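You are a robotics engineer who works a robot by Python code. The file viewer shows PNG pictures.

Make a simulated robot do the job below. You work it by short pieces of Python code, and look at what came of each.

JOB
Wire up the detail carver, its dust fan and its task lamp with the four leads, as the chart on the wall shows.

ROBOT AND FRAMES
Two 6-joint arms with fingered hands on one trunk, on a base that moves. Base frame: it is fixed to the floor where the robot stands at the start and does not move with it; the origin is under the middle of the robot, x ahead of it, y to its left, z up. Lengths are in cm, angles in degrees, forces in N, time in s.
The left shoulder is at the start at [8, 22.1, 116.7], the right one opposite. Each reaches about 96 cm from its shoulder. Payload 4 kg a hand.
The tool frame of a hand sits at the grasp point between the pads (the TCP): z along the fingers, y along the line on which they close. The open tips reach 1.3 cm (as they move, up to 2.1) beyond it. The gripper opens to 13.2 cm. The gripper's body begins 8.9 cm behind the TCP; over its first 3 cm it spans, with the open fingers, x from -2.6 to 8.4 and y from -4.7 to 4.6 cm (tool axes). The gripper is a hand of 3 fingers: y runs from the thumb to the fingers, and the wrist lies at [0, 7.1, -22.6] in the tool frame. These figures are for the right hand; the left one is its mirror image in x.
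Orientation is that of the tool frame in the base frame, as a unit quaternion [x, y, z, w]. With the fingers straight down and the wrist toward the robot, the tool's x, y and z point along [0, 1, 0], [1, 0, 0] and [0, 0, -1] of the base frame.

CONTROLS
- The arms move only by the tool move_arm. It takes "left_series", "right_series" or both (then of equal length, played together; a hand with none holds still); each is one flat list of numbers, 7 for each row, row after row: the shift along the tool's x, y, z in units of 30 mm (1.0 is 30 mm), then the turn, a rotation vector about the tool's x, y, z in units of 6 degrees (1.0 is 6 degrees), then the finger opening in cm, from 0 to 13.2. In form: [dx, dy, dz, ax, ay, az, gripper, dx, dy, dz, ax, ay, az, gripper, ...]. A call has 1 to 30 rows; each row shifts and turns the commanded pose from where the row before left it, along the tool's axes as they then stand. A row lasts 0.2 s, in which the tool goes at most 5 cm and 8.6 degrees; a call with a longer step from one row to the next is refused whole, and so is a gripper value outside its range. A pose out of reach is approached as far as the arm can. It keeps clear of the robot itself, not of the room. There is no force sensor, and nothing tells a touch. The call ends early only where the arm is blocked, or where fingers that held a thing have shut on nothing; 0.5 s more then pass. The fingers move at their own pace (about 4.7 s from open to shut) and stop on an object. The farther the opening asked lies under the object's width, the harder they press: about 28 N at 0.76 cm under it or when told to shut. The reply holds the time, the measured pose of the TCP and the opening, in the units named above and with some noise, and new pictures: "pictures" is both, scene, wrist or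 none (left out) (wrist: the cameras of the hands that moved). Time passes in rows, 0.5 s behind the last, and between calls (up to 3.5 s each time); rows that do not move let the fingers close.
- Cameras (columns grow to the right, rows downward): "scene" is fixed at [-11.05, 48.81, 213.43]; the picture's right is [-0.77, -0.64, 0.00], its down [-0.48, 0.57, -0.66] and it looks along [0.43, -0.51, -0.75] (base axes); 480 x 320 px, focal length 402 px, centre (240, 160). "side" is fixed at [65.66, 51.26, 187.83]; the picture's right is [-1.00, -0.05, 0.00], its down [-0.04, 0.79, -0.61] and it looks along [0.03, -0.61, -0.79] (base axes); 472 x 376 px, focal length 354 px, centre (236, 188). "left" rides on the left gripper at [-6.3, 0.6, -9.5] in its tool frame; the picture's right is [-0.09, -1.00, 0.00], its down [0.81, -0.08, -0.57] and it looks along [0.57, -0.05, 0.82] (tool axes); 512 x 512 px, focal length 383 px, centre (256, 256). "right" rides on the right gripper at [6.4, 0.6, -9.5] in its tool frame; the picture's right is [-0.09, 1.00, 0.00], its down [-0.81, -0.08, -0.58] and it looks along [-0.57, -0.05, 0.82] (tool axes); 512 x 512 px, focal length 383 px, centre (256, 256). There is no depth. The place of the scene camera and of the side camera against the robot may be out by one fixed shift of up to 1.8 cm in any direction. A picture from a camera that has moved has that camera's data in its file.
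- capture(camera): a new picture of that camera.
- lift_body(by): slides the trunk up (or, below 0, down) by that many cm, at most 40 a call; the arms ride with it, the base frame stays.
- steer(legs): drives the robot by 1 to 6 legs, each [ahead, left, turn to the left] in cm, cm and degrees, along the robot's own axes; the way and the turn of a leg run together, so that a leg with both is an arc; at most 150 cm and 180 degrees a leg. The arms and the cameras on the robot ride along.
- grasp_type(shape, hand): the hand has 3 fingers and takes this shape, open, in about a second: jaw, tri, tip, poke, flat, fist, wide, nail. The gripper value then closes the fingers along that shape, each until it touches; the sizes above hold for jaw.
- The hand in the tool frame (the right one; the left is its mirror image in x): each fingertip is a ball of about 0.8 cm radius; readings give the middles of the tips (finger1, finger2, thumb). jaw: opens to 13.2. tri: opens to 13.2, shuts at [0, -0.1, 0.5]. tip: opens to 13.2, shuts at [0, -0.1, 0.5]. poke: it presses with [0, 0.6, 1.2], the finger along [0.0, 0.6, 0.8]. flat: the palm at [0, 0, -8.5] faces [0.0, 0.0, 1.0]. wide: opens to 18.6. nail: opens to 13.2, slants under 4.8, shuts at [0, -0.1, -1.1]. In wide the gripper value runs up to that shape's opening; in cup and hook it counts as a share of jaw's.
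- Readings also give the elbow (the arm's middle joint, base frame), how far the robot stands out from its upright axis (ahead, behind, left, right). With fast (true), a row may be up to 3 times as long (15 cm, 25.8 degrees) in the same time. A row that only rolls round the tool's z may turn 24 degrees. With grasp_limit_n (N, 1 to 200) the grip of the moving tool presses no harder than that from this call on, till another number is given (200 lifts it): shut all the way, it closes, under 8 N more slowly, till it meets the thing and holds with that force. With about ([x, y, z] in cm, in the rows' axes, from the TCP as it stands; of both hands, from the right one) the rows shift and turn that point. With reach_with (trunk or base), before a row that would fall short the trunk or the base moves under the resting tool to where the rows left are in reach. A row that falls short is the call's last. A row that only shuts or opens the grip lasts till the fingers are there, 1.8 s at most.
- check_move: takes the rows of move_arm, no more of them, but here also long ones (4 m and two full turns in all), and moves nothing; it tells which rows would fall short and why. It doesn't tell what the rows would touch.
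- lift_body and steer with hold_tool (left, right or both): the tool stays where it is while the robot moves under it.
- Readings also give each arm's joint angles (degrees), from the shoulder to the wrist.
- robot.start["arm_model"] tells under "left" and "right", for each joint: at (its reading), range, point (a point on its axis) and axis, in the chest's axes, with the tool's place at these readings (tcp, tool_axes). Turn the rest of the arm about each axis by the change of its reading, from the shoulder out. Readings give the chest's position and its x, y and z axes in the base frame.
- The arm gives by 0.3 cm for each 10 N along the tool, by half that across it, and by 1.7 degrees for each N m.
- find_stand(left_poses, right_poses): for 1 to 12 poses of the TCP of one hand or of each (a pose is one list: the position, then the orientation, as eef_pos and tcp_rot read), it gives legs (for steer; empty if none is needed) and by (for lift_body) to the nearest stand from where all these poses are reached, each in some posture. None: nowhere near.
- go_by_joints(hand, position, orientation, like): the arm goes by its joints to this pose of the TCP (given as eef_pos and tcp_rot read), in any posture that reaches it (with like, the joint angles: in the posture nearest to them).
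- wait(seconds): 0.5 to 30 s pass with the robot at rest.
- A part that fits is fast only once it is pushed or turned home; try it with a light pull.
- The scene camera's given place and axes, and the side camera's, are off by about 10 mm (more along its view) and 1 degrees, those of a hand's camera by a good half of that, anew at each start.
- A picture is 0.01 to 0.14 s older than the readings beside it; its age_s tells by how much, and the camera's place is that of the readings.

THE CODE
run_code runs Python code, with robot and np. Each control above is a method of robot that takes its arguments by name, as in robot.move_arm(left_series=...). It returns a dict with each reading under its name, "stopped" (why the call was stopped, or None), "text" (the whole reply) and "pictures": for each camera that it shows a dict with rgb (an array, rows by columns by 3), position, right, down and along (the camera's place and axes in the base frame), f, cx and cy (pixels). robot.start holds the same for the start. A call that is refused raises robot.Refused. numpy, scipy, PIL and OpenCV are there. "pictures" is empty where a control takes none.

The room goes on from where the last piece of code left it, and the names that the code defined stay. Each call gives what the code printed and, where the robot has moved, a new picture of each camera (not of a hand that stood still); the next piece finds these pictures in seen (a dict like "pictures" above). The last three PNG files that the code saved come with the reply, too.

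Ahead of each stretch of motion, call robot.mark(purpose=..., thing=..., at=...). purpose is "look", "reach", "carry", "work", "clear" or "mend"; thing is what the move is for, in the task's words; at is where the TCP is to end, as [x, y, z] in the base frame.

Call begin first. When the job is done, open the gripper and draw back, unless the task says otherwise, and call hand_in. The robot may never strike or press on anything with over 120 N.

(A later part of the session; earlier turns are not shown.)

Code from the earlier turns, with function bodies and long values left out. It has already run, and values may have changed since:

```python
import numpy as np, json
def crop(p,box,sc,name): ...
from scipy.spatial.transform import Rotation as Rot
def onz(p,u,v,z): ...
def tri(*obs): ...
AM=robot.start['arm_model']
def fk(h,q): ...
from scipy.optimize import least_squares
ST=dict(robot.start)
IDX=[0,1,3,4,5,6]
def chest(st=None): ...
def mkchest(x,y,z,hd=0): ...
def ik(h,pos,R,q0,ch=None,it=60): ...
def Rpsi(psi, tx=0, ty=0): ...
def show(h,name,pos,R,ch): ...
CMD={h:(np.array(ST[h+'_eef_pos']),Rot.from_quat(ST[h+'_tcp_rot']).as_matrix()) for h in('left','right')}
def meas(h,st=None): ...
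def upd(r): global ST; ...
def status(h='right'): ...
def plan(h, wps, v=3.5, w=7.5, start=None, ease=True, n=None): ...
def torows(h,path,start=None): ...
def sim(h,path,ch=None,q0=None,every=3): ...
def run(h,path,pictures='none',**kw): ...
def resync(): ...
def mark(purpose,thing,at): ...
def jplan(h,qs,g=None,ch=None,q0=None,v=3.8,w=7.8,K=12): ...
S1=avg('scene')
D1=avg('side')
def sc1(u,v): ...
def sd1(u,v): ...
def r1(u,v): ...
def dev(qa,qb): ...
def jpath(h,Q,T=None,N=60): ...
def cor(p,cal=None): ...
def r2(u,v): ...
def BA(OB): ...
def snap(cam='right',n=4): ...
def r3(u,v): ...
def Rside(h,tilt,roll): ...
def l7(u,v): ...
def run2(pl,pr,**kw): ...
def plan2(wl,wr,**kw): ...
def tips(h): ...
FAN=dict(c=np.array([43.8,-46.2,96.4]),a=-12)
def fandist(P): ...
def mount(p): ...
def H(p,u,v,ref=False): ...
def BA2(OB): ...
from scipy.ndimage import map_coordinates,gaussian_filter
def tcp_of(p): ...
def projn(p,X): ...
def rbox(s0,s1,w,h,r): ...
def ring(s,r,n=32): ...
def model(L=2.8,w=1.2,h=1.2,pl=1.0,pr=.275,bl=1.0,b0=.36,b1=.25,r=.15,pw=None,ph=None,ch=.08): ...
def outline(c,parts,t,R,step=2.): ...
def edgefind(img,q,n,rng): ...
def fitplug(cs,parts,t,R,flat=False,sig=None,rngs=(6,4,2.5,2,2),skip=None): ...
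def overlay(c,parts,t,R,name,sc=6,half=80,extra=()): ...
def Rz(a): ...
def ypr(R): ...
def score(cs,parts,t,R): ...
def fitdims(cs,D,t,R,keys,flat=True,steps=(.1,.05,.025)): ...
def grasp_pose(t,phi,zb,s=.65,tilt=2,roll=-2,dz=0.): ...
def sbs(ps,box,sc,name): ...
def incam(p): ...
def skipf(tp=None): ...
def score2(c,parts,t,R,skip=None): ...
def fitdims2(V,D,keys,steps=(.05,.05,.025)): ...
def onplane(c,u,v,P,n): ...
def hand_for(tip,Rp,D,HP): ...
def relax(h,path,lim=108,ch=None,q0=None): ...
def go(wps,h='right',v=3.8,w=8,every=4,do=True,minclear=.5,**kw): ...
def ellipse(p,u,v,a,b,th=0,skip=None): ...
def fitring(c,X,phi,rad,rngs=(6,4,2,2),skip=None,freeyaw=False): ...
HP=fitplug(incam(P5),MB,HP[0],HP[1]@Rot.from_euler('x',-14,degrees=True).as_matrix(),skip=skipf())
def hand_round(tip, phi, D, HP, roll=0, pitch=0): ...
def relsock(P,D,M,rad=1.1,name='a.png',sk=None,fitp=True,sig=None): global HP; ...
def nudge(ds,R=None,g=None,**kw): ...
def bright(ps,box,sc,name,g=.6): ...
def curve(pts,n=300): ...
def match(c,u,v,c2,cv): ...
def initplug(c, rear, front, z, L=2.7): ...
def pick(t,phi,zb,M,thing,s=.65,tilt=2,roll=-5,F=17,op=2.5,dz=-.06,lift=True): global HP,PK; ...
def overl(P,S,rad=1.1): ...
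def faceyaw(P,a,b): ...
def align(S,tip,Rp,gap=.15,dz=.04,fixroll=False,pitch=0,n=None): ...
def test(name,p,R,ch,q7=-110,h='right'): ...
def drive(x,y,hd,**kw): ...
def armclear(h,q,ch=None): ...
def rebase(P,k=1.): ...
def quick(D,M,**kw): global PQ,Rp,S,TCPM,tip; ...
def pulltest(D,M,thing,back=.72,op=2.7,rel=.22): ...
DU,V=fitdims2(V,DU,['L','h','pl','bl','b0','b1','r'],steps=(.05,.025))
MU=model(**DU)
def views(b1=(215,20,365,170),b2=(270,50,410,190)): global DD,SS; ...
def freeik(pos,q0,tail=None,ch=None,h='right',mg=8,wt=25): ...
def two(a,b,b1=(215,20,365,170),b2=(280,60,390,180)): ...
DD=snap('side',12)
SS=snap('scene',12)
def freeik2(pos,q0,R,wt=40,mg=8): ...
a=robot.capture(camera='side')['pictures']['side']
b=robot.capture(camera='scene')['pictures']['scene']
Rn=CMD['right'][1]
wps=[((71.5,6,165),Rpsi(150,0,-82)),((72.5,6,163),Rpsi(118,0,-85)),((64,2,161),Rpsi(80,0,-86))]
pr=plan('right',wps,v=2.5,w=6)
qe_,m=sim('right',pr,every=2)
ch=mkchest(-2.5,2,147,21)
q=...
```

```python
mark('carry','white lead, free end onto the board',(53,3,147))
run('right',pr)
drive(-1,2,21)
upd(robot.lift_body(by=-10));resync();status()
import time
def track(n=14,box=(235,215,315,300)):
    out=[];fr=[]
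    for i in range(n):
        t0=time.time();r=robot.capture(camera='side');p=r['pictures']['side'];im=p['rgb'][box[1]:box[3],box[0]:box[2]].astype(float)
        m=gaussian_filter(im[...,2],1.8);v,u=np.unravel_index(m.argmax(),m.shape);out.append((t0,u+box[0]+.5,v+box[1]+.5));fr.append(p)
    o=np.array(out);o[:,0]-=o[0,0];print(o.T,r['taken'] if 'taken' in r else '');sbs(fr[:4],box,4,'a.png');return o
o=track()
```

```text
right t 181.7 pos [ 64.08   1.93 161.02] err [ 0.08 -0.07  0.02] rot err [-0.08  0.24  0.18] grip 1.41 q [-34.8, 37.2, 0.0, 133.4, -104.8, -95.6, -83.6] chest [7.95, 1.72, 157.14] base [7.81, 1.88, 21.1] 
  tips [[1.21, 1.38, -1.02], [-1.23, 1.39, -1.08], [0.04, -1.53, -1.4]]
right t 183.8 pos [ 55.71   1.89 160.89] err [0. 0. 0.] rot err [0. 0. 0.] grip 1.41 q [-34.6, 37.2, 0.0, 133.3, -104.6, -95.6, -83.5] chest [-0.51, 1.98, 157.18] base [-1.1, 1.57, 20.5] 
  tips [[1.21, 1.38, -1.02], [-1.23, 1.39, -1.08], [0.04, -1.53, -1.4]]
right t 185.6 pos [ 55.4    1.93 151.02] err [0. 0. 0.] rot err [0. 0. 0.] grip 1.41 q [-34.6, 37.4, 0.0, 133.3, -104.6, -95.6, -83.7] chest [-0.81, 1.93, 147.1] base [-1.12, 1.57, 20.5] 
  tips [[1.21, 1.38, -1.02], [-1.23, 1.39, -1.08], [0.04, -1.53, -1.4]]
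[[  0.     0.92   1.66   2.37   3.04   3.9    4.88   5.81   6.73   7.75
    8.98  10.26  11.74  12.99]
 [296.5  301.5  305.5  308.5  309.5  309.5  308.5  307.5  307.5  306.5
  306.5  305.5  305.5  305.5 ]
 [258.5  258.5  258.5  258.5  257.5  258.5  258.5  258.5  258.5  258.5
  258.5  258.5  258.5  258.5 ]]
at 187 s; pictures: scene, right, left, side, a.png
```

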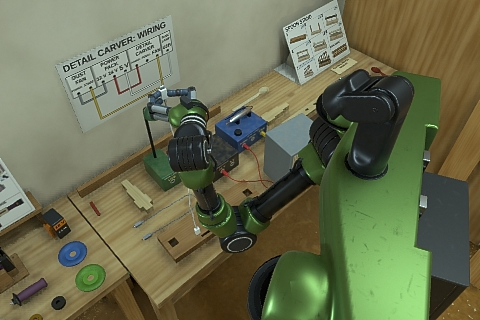

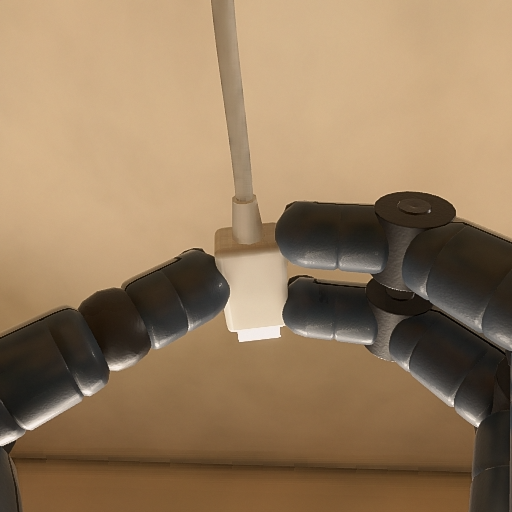

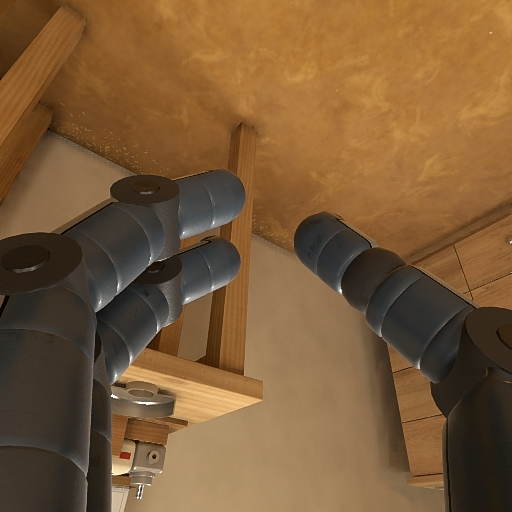

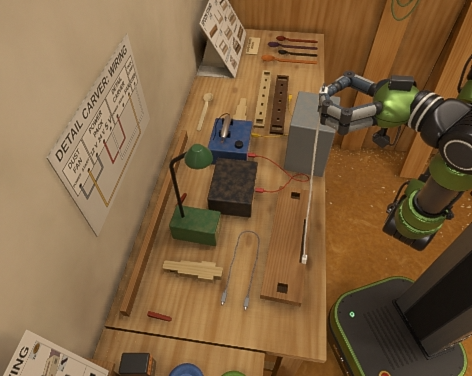

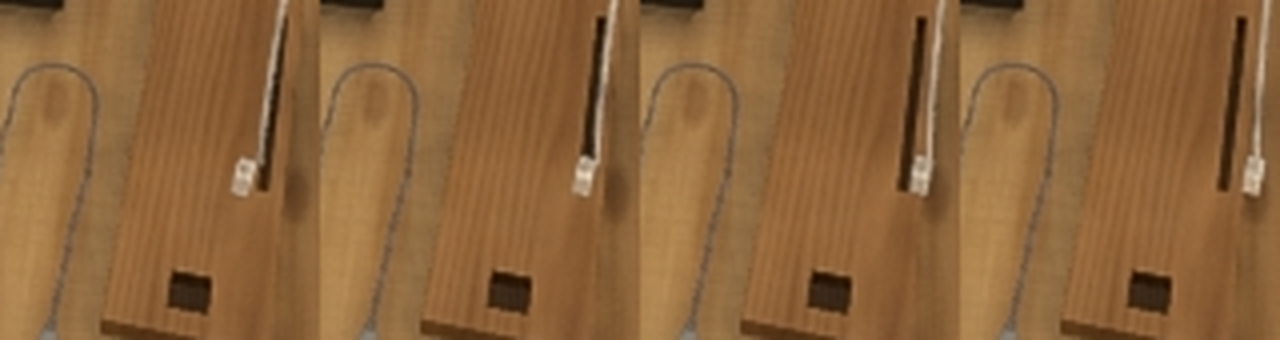

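```python
R_=CMD['right'][1]
pr=plan('right',[((54.3,2.6,148),R_)],v=1.2,ease=False)+[(np.array([54.3,2.6,z]),R_,0) for z in np.linspace(148,145.6,15)[1:]]
run('right',pr)
views(b1=(245,220,325,310),b2=(150,190,230,270))
```

```text
right t 193.7 pos [ 54.25   2.59 145.68] err [-0.05 -0.01  0.08] rot err [0. 0. 0.] grip 1.41 q [-36.8, 28.2, 0.0, 134.3, -105.8, -98.2, -75.8] chest [-0.85, 1.88, 147.1] base [-1.12, 1.57, 20.5] 
  tips [[1.21, 1.38, -1.02], [-1.23, 1.39, -1.08], [0.04, -1.53, -1.4]]
at 194 s; pictures: scene, right, side, b.png, c.png
```

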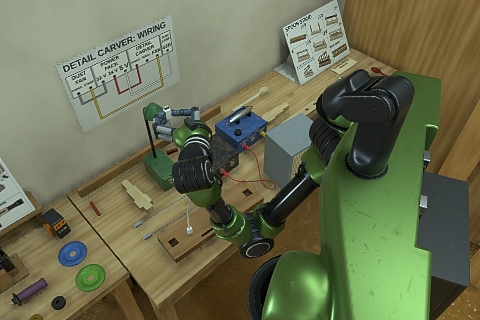

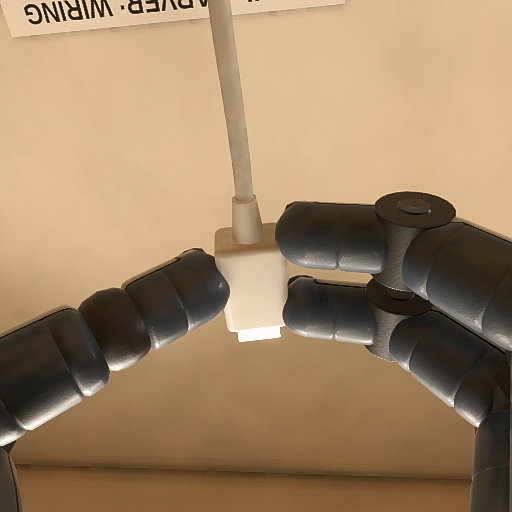

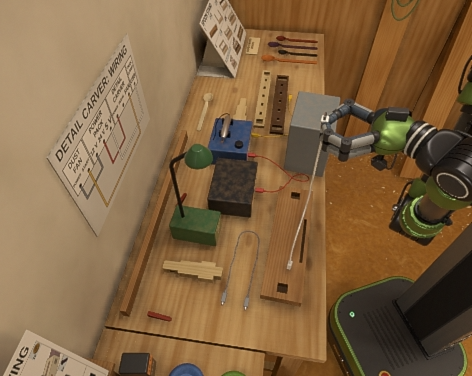

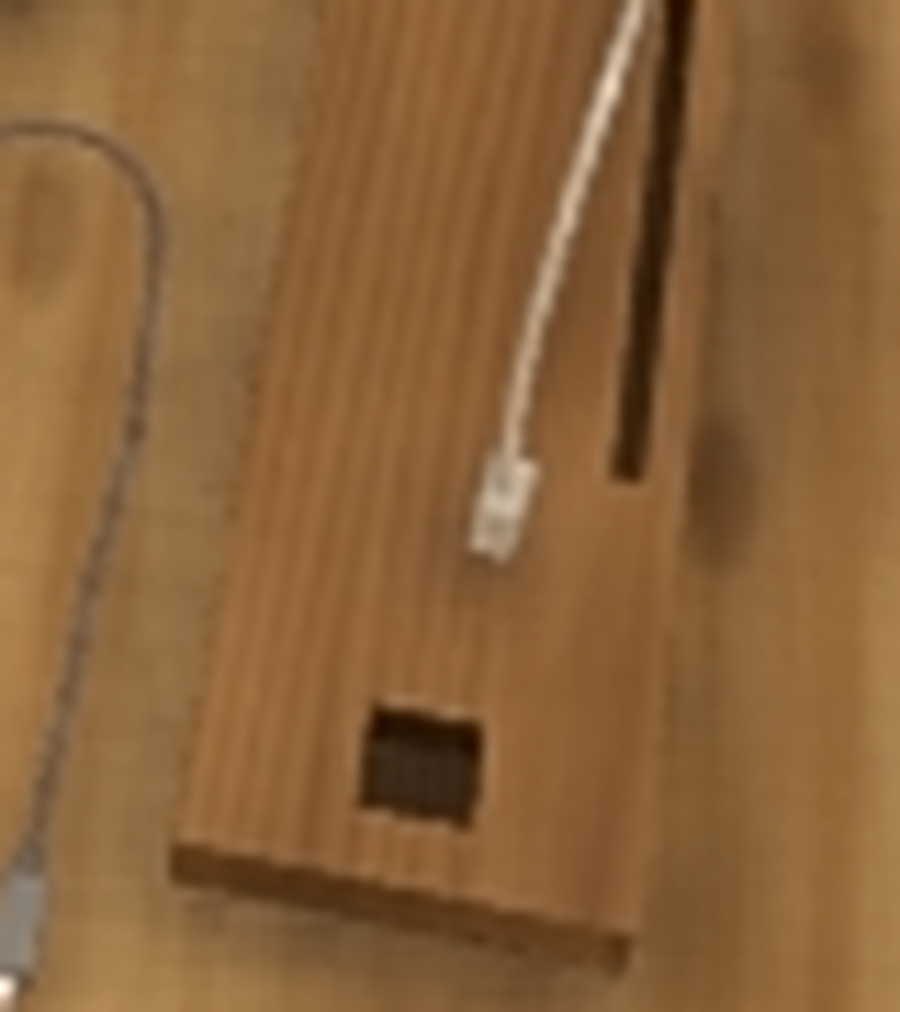

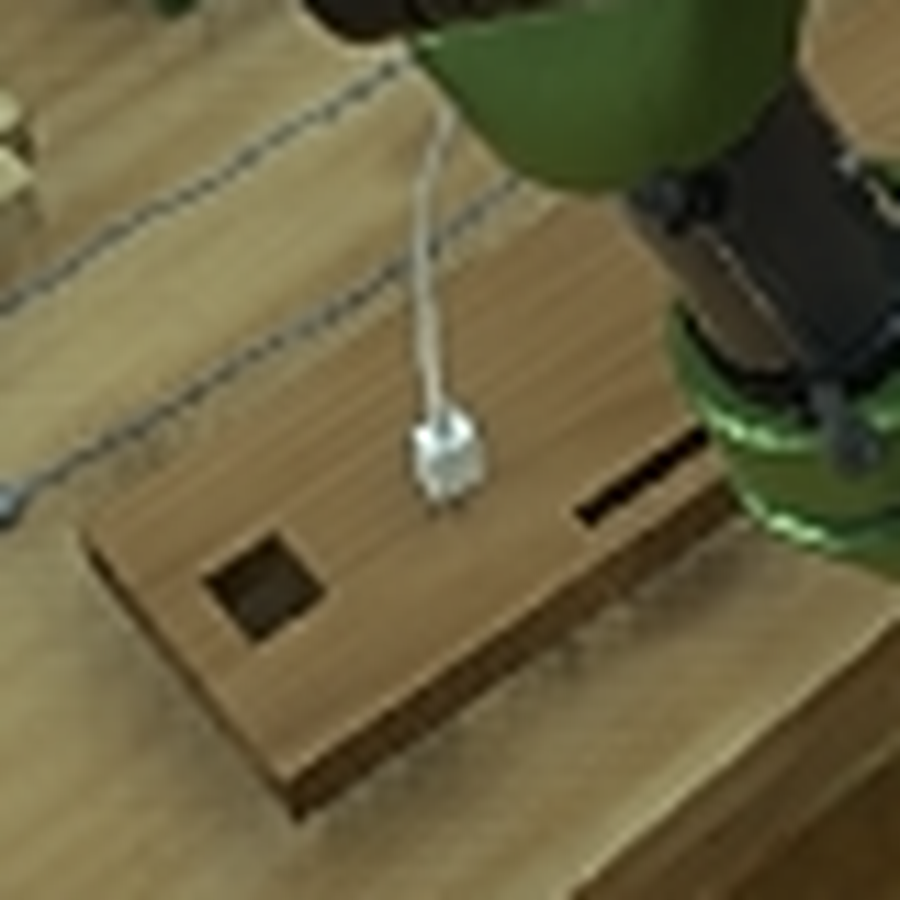

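```python
import inspect
status()
print(HP, DU, FAN)
```

```text
right t 193.7 pos [ 54.25   2.59 145.68] err [-0.05 -0.01  0.08] rot err [0. 0. 0.] grip 1.41 q [-36.8, 28.2, 0.0, 134.3, -105.8, -98.2, -75.8] chest [-0.85, 1.88, 147.1] base [-1.12, 1.57, 20.5] 
  tips [[1.21, 1.38, -1.02], [-1.23, 1.39, -1.08], [0.04, -1.53, -1.4]]
(array([ 1.07, -0.05, -0.86]), array([[-1.  , -0.  , -0.05],
       [-0.01,  1.  ,  0.1 ],
       [ 0.05,  0.1 , -0.99]])) {'L': 2.85, 'w': 1.74, 'h': 1.175, 'pl': 0.85, 'pw': 1.21, 'ph': 0.45, 'bl': 1.045, 'b0': 0.4, 'b1': 0.28, 'r': 0.18} {'c': array([ 43.8, -46.2,  96.4]), 'a': -12}
at 194 s; pictures: none, as the robot has not moved
```

```python
views((130,0,472,260),(180,0,480,260))
from PIL import Image
Image.fromarray(snap()['rgb']).save('a.png')
```

```text
at 194 s; pictures: b.png, c.png, a.png
```

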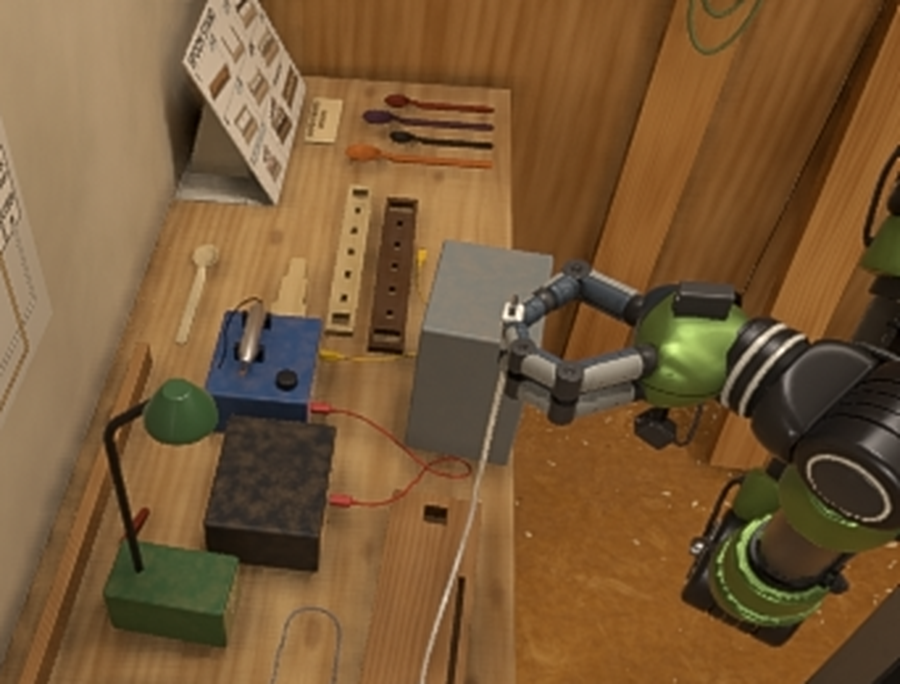

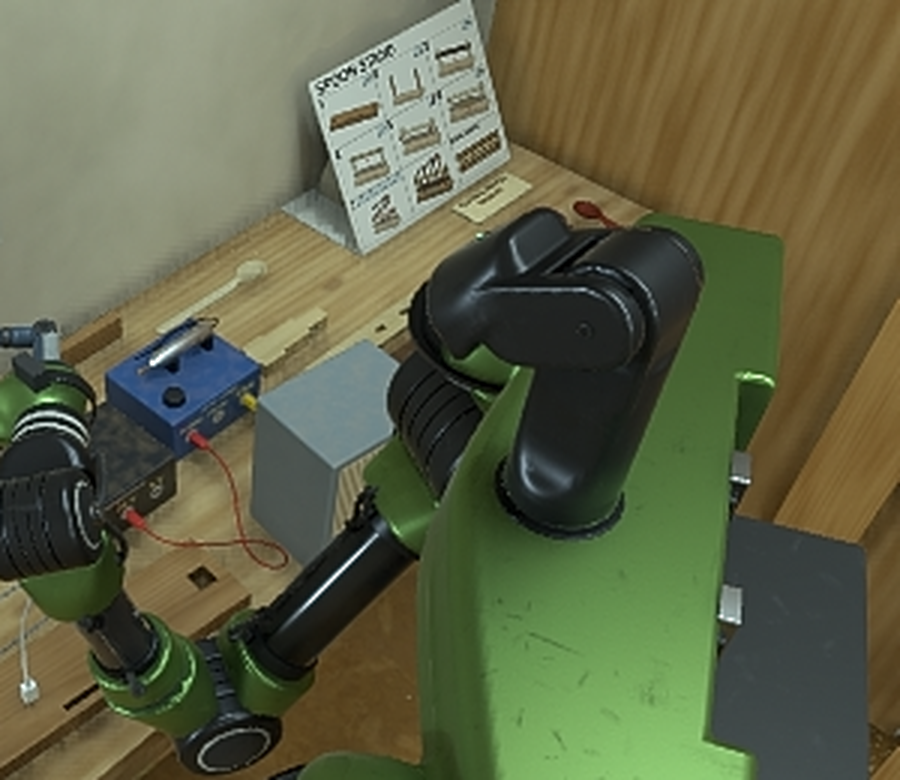

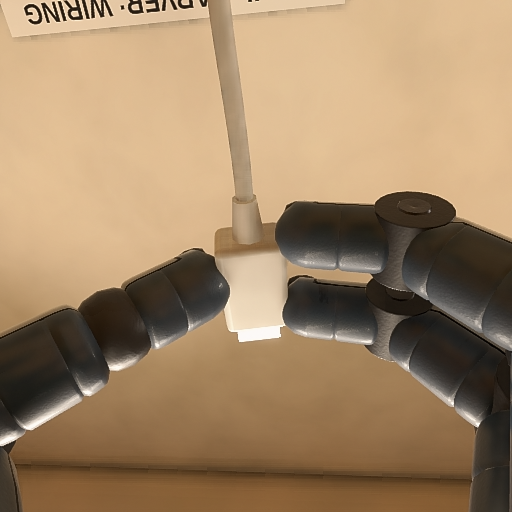

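```python
PH=-5.8;SK=np.array([63.42,-31.8,89.3])
pp,Rr=hand_for(SK-Rz(PH)[:,0]*1.6,Rz(PH),DU,HP);print(pp,ypr(Rpsi(PH+90).T@Rr))
mark('carry','white lead to PACK 5 V',pp)
go([((58,1,143),Rpsi(80,0,-78)),((61,-6,134),Rpsi(78,0,-66)),((61,-16,124),Rpsi(78,0,-50))],v=3.0)
views((200,130,380,320),(150,130,330,290))
```

```text
[ 59.26 -31.24  88.5 ] [-0.02 -2.84 -5.52]
0 [ 55.6   2.2 144.9] [ -34.   29.    0.  133. -103.  -99.  -76.] e 0.0 m 14 elb [ 27.   1. 116.] wr [ 35.  13. 147.]
4 [ 60.6  -3.4 137.1] [ -21.   25.    0.  132.  -88. -106.  -79.] e 0.0 m 9 elb [ 29.  -3. 115.] wr [ 41.   8. 145.]
8 [ 61.  -10.8 128.8] [  -8.   17.    0.  135.  -74. -109.  -83.] e 0.0 m 6 elb [ 27.  -9. 112.] wr [ 44.   0. 141.]
11 [ 61. -16. 124.] [   2.   13.    0.  136.  -64. -109.  -85.] e 0.0 m 6 elb [ 25. -12. 111.] wr [ 46.  -5. 139.]
rows 12 margin 5.7 arm-fan 20.6 every row is in reach
right t 197.0 pos [ 60.91 -15.96 123.88] err [-0.09  0.04 -0.12] rot err [ 0.04  0.06 -0.01] grip 1.41 q [1.7, 12.3, 0.0, 136.3, -64.6, -109.3, -85.5] chest [-0.83, 1.7, 147.13] base [-1.12, 1.57, 20.5] 
  tips [[1.21, 1.38, -1.02], [-1.23, 1.39, -1.08], [0.04, -1.53, -1.4]]
at 197 s; pictures: scene, right, side, b.png, c.png
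```

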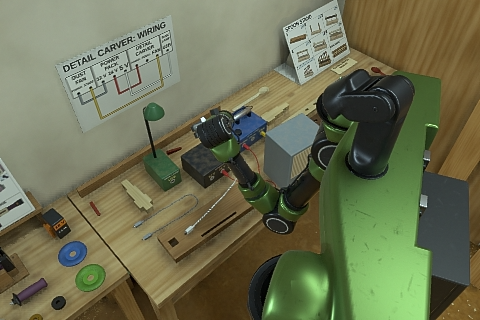

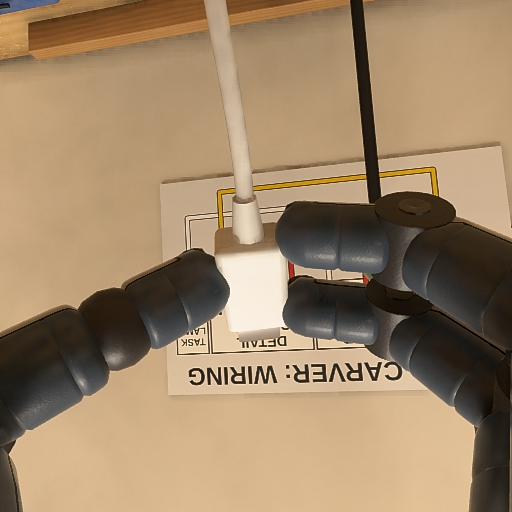

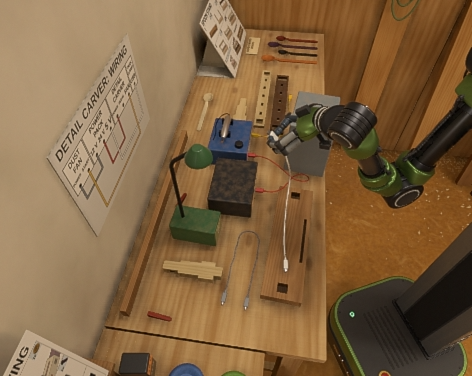

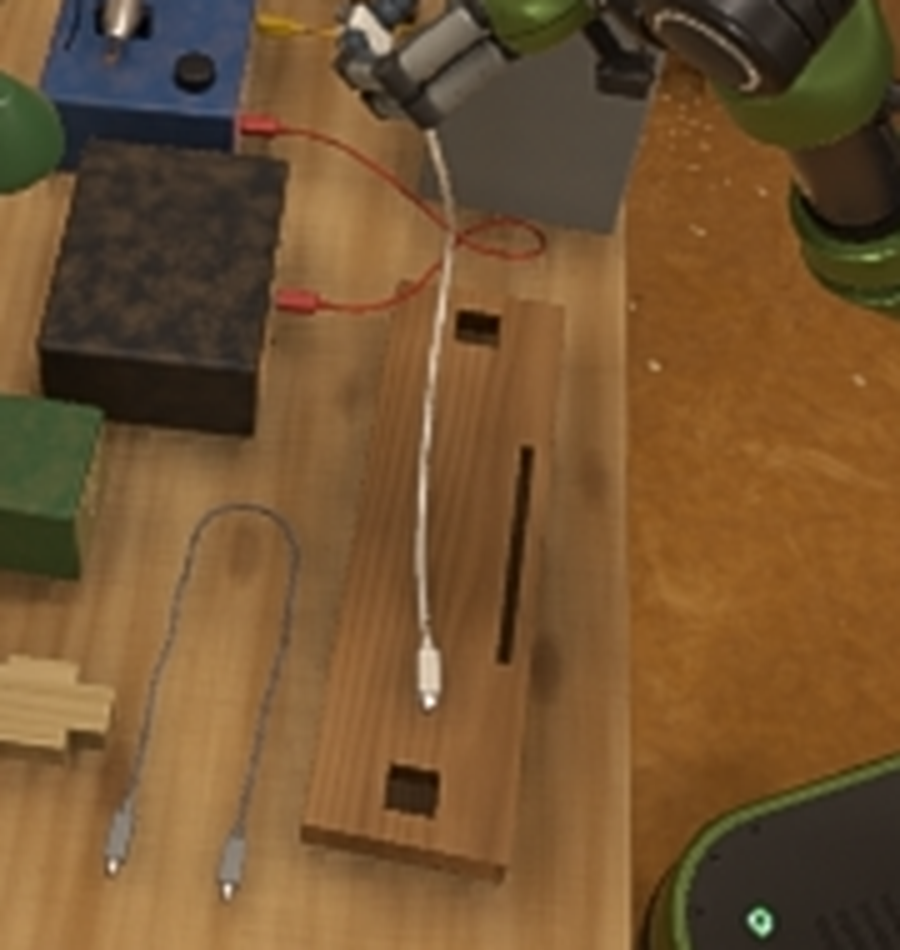

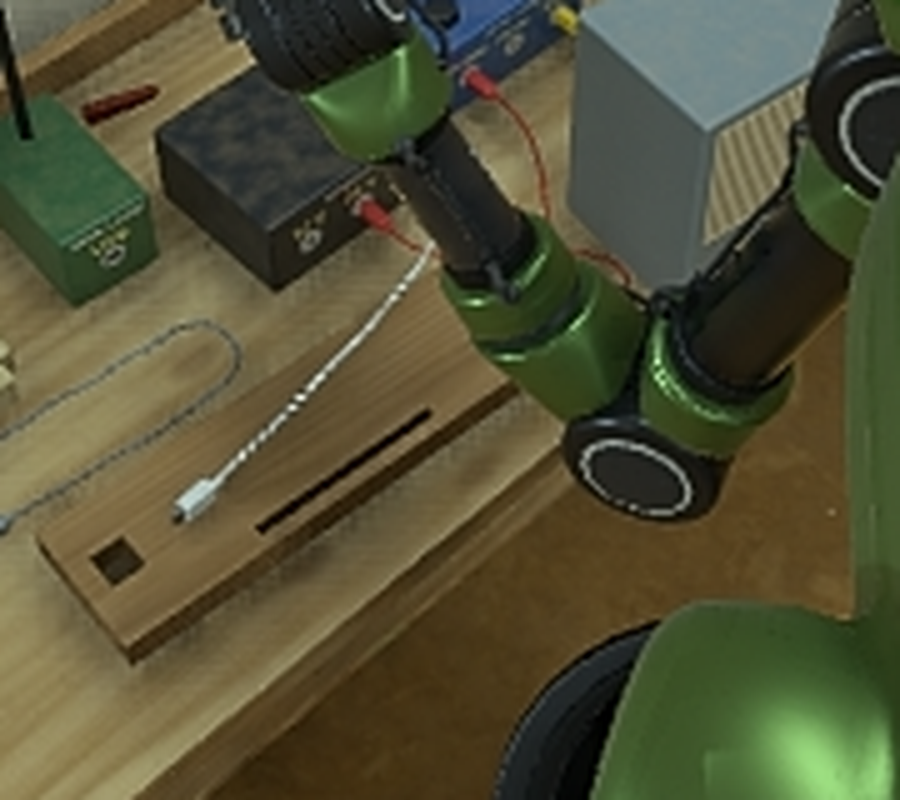

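```python
crop(DD,(272,250,300,280),28,'b.png');crop(SS,(174,215,204,245),28,'c.png')
cd,cs_=cor(DD),cor(SS)
t0=onz(cd,285.8,260,89.0);print(t0)
for roll,z in((0,88.74),(90,89.02)):
    t=t0.copy();t[2]=z
    t,R=fitplug([cd,cs_],MU,t,Rz(92)@Rot.from_euler('X',roll,degrees=True).as_matrix(),sig=[1,1,1,.01,3,3],rngs=(3,2,2,1.5))
    print(t,ypr(R));overlay(cd,MU,t,R,'a%d.png'%roll,sc=20,half=12);overlay(cs_,MU,t,R,'s%d.png'%roll,sc=20,half=12)
im=[np.array(Image.open(n).convert('RGB')) for n in('a0.png','a90.png','s0.png','s90.png')]
crop(DD,(272,250,300,280),28,'b.png');crop(SS,(174,215,204,245),28,'c.png')
Image.fromarray(np.vstack([np.hstack(im[:2]),np.hstack(im[2:])])).save('a.png')
```

```text
[54.25  0.48 89.  ]
fit n 24 median px 0.69
[54.27  0.34 89.  ] [91.87 -0.39  0.  ]
fit n 19 median px 0.29
[54.38 -0.28 89.18] [92.16  0.19 90.  ]
at 197 s; pictures: b.png, c.png, a.png
```

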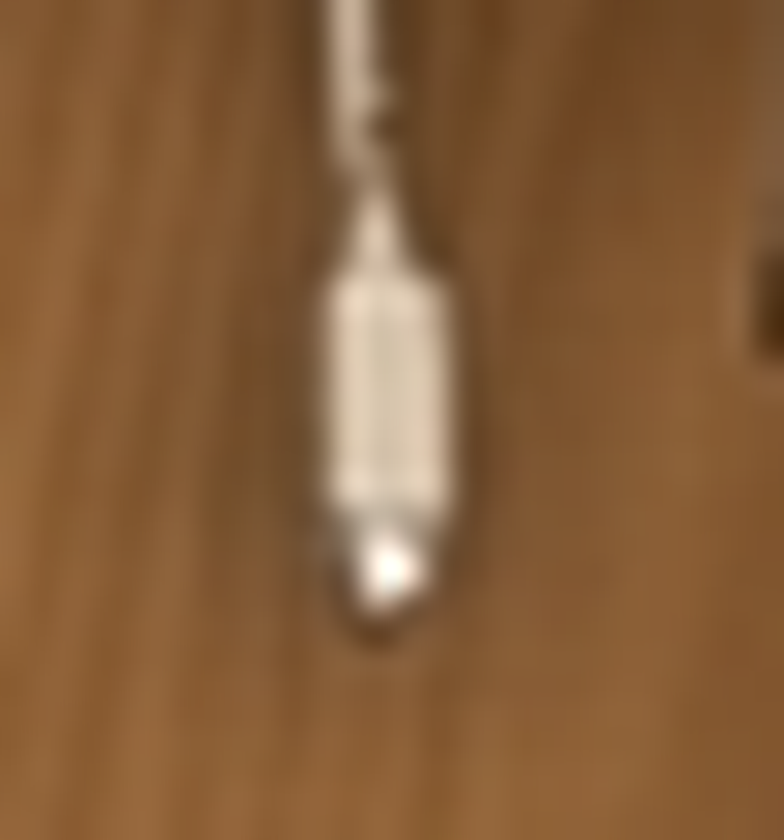

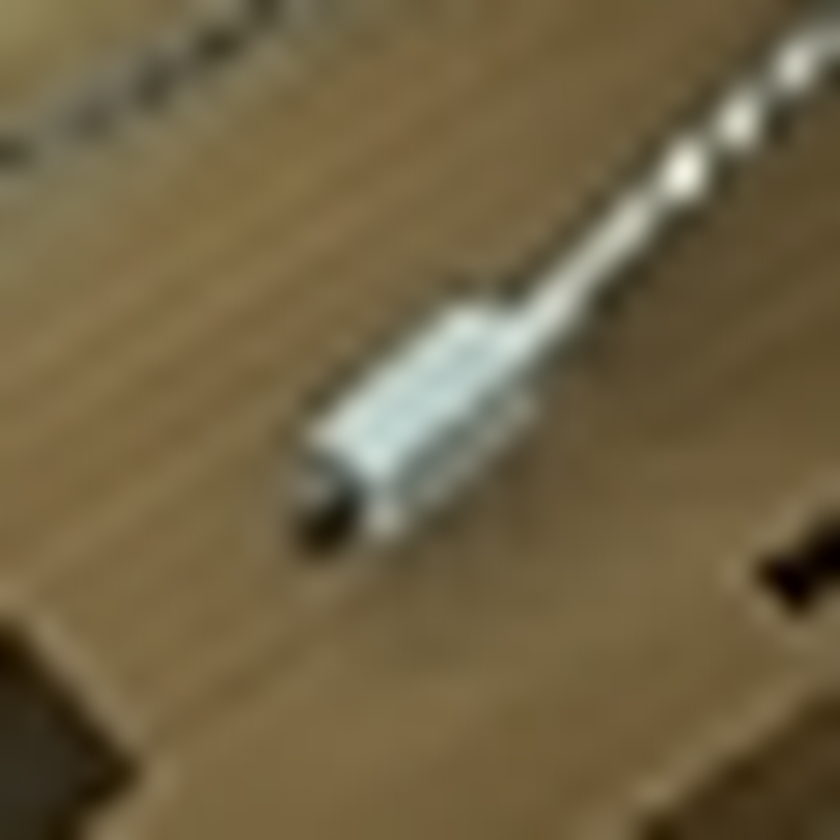

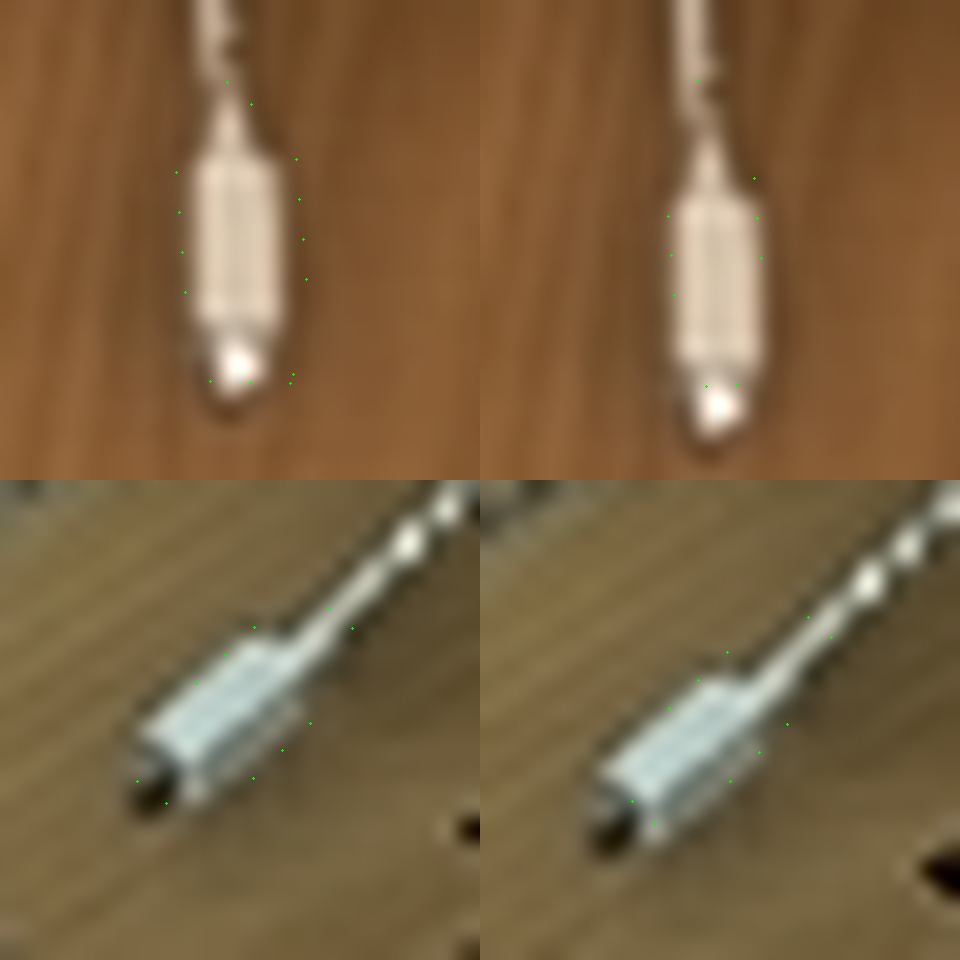

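```python
pp,Rr=hand_for(SK-Rz(PH)[:,0]*1.8,Rz(PH),DU,HP)
go([((59,-24,112),Rpsi(79,-1,-28)),((57.5,-29.5,99),Rpsi(83,-4,-10)),(pp+[-.6,0,2.5],Rr),(pp,Rr)],v=3.5)
P=snap();S,tip,Rp=relsock(P,DU,MU)
views((200,130,380,320),(150,130,330,290))
```

```text
0 [ 60.8 -17.  122.7] [   4.   11.    0.  136.  -62. -108.  -86.] e 0.0 m 7 elb [ 25. -13. 111.] wr [ 46.  -7. 138.]
4 [ 59.  -24.1 111.7] [  19.    7.    0.  127.  -47. -108.  -94.] e 0.0 m 7 elb [ 22. -16. 110.] wr [ 50. -15. 132.]
8 [ 57.5 -29.3  99.7] [  31.    7.    0.  110.  -37. -102. -101.] e 0.0 m 13 elb [ 22. -18. 110.] wr [ 54. -23. 122.]
12 [ 59.1 -31.2  88.5] [ 33.  11.   0.  86. -34. -90. -98.] e 0.0 m 25 elb [ 25. -19. 111.] wr [ 58. -26. 112.]
rows 13 margin 7.1 arm-fan 2.9 every row is in reach
right t 200.2 pos [ 58.91 -31.16  88.23] err [-0.15  0.06 -0.27] rot err [0.14 0.12 0.14] grip 1.43 q [33.5, 10.7, 0.0, 86.6, -33.8, -89.7, -98.4] chest [-0.83, 1.65, 147.13] base [-1.12, 1.57, 20.5] 
  tips [[1.21, 1.38, -1.02], [-1.23, 1.39, -1.08], [0.04, -1.53, -1.4]]
fit n 112 median px 0.21
ring [ 63.35 -31.64  89.33  -5.8 ] n 90 med 0.05
in hand [ 1.1  -0.05 -0.89] [-0.26  4.51 -3.85] tip [-2.58 -0.07 -0.6 ]
tip rel socket [-1.91  0.06 -0.33] ypr [0.16 1.88 1.78] tcp-cmd [-0.17  0.19 -0.21]
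at 200 s; pictures: scene, right, side, a.png, b.png, c.png
```

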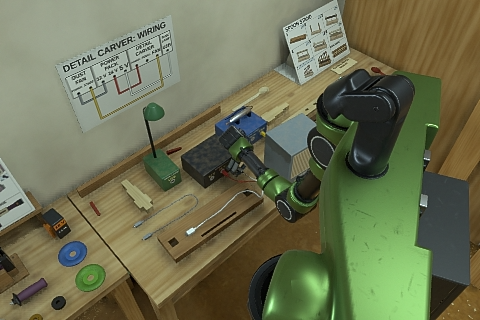

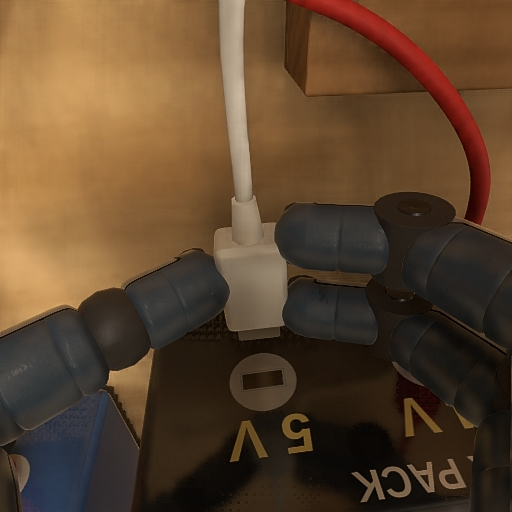

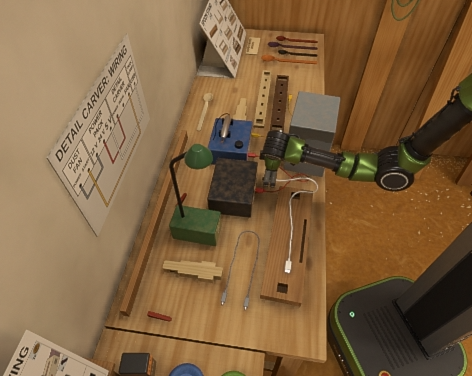

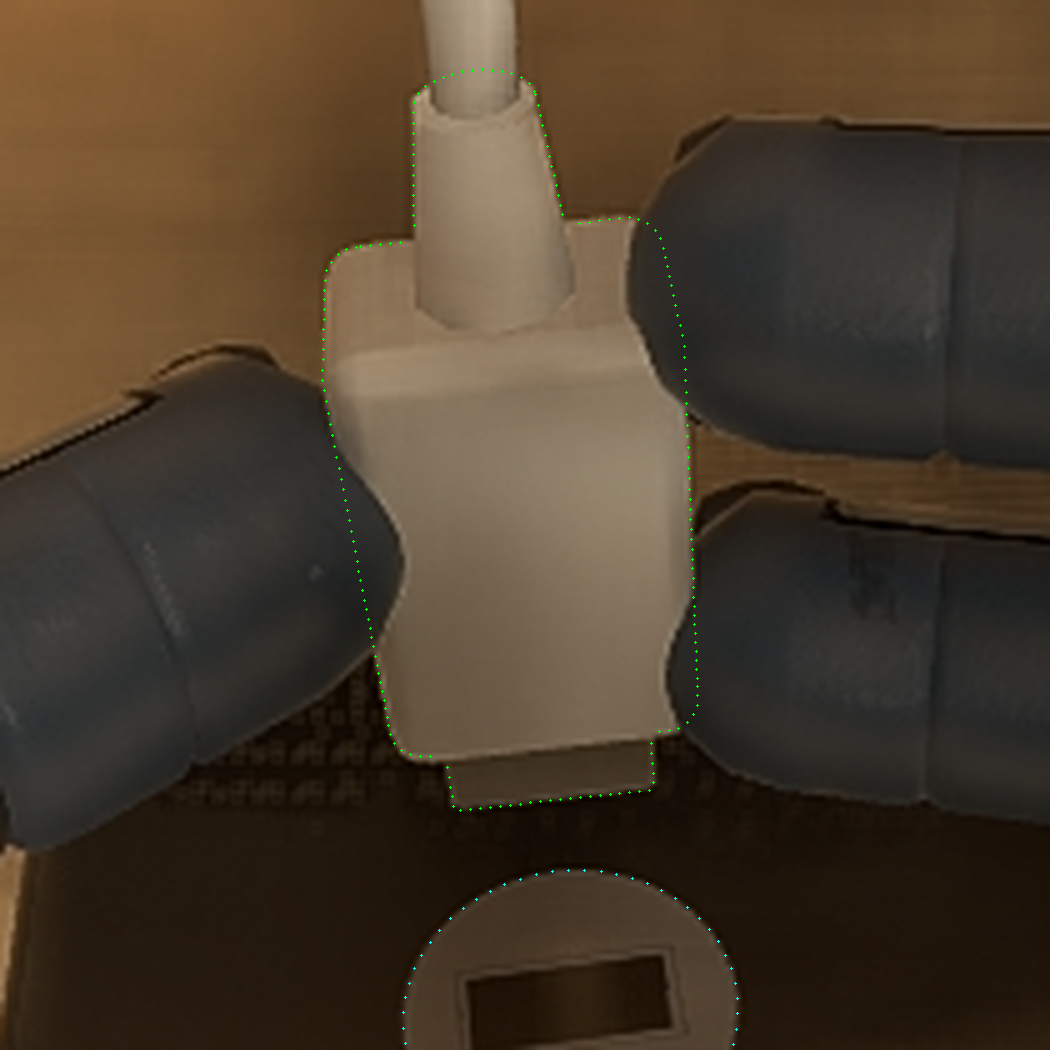

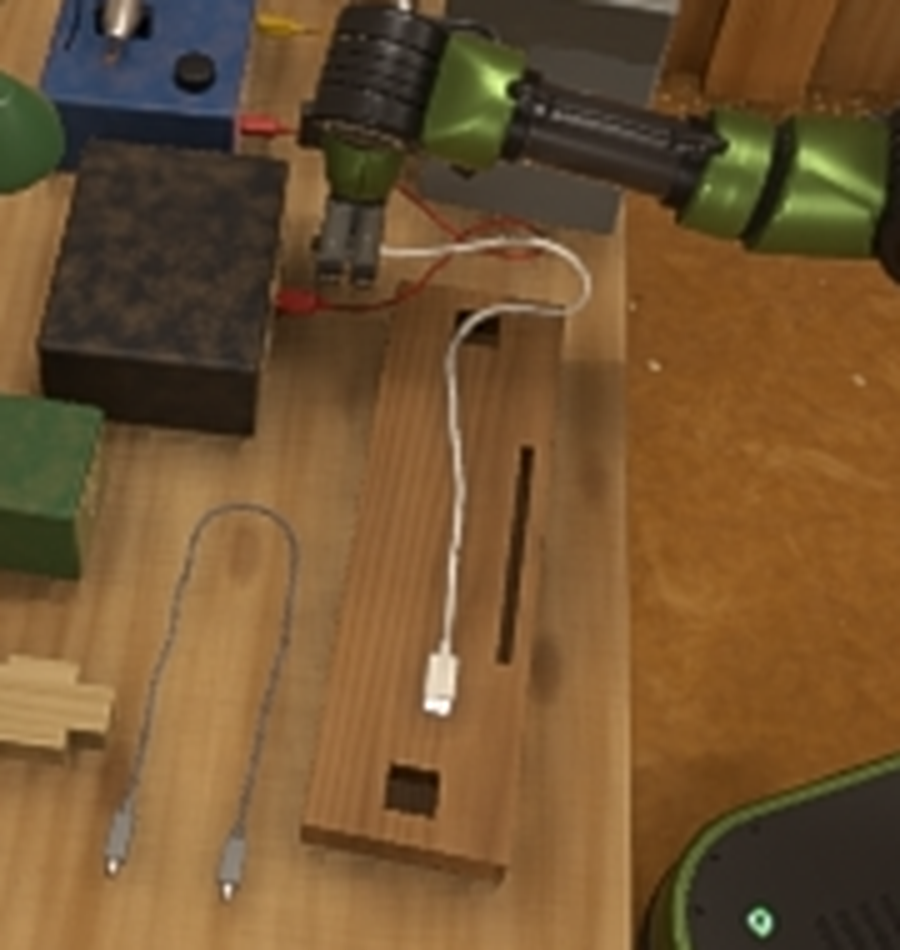

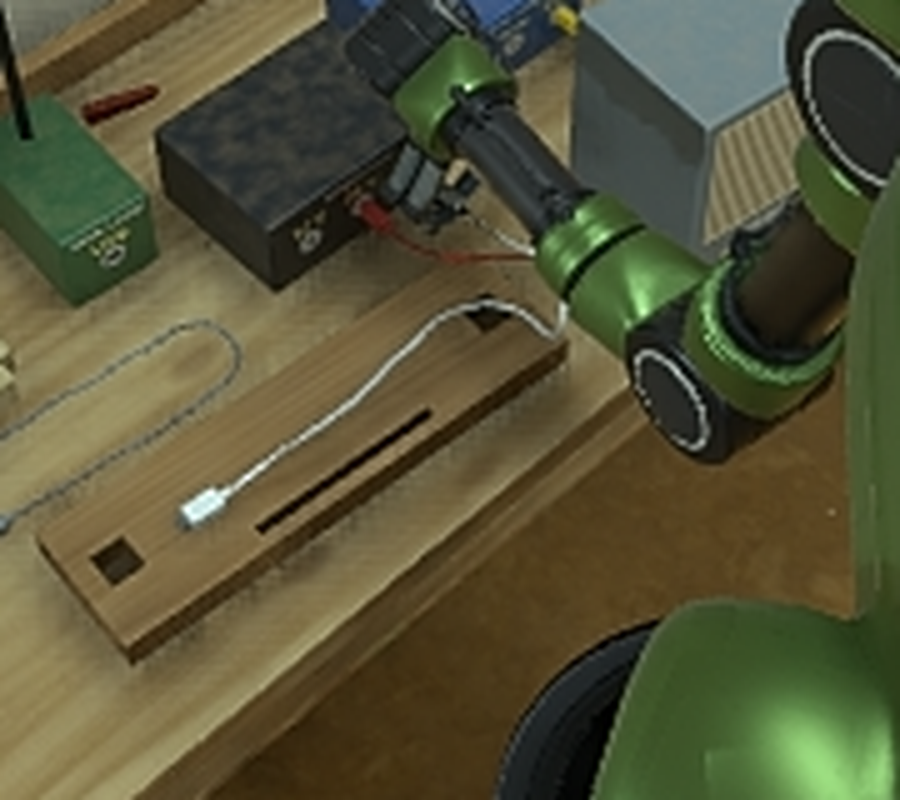

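```python
P=snap();S,tip,Rp=relsock(P,DU,MU);SK=S.copy()
c=cor(P);fitring(c,S,PH,1.1,freeyaw=True)
crop(P,(220,310,310,420),10,'b.png')
TCPM=tcp_of(P)[0];align(S,tip,Rp,gap=.2,dz=0,fixroll=True)
print(quick(DU,MU));bright([P,PQ],(205,285,315,420),5,'c.png')
```

```text
fit n 112 median px 0.21
ring [ 63.34 -31.64  89.33  -5.8 ] n 90 med 0.05
in hand [ 1.11 -0.05 -0.9 ] [-0.25  4.55 -3.74] tip [-2.58 -0.07 -0.6 ]
tip rel socket [-1.91  0.06 -0.33] ypr [0.17 1.91 1.89] tcp-cmd [-0.17  0.19 -0.21]
ring [ 63.34 -31.64  89.33  -5.77] n 90 med 0.05
right t 201.3 pos [ 60.58 -31.29  88.56] err [-0.21  0.18 -0.18] rot err [-0.17  0.24  0.13] grip 1.42 q [32.4, 12.1, 0.0, 84.8, -35.7, -88.2, -96.3] chest [-0.8, 1.65, 147.13] base [-1.12, 1.57, 20.5] 
  tips [[1.21, 1.38, -1.02], [-1.23, 1.39, -1.08], [0.04, -1.53, -1.4]]
fit n 111 median px 0.16
ring [ 63.33 -31.62  89.24  -5.8 ] n 46 med 0.07
in hand [ 1.11 -0.04 -0.89] [-0.53  3.88 -4.37] tip [-2.58 -0.07 -0.64]
tip rel socket [-0.18  0.03  0.09] ypr [-0.07 -0.61 -0.77] tcp-cmd [-0.16  0.24 -0.25]
[-0.18  0.03  0.09]
at 201 s; pictures: scene, right, side, b.png, a.png, c.png
```

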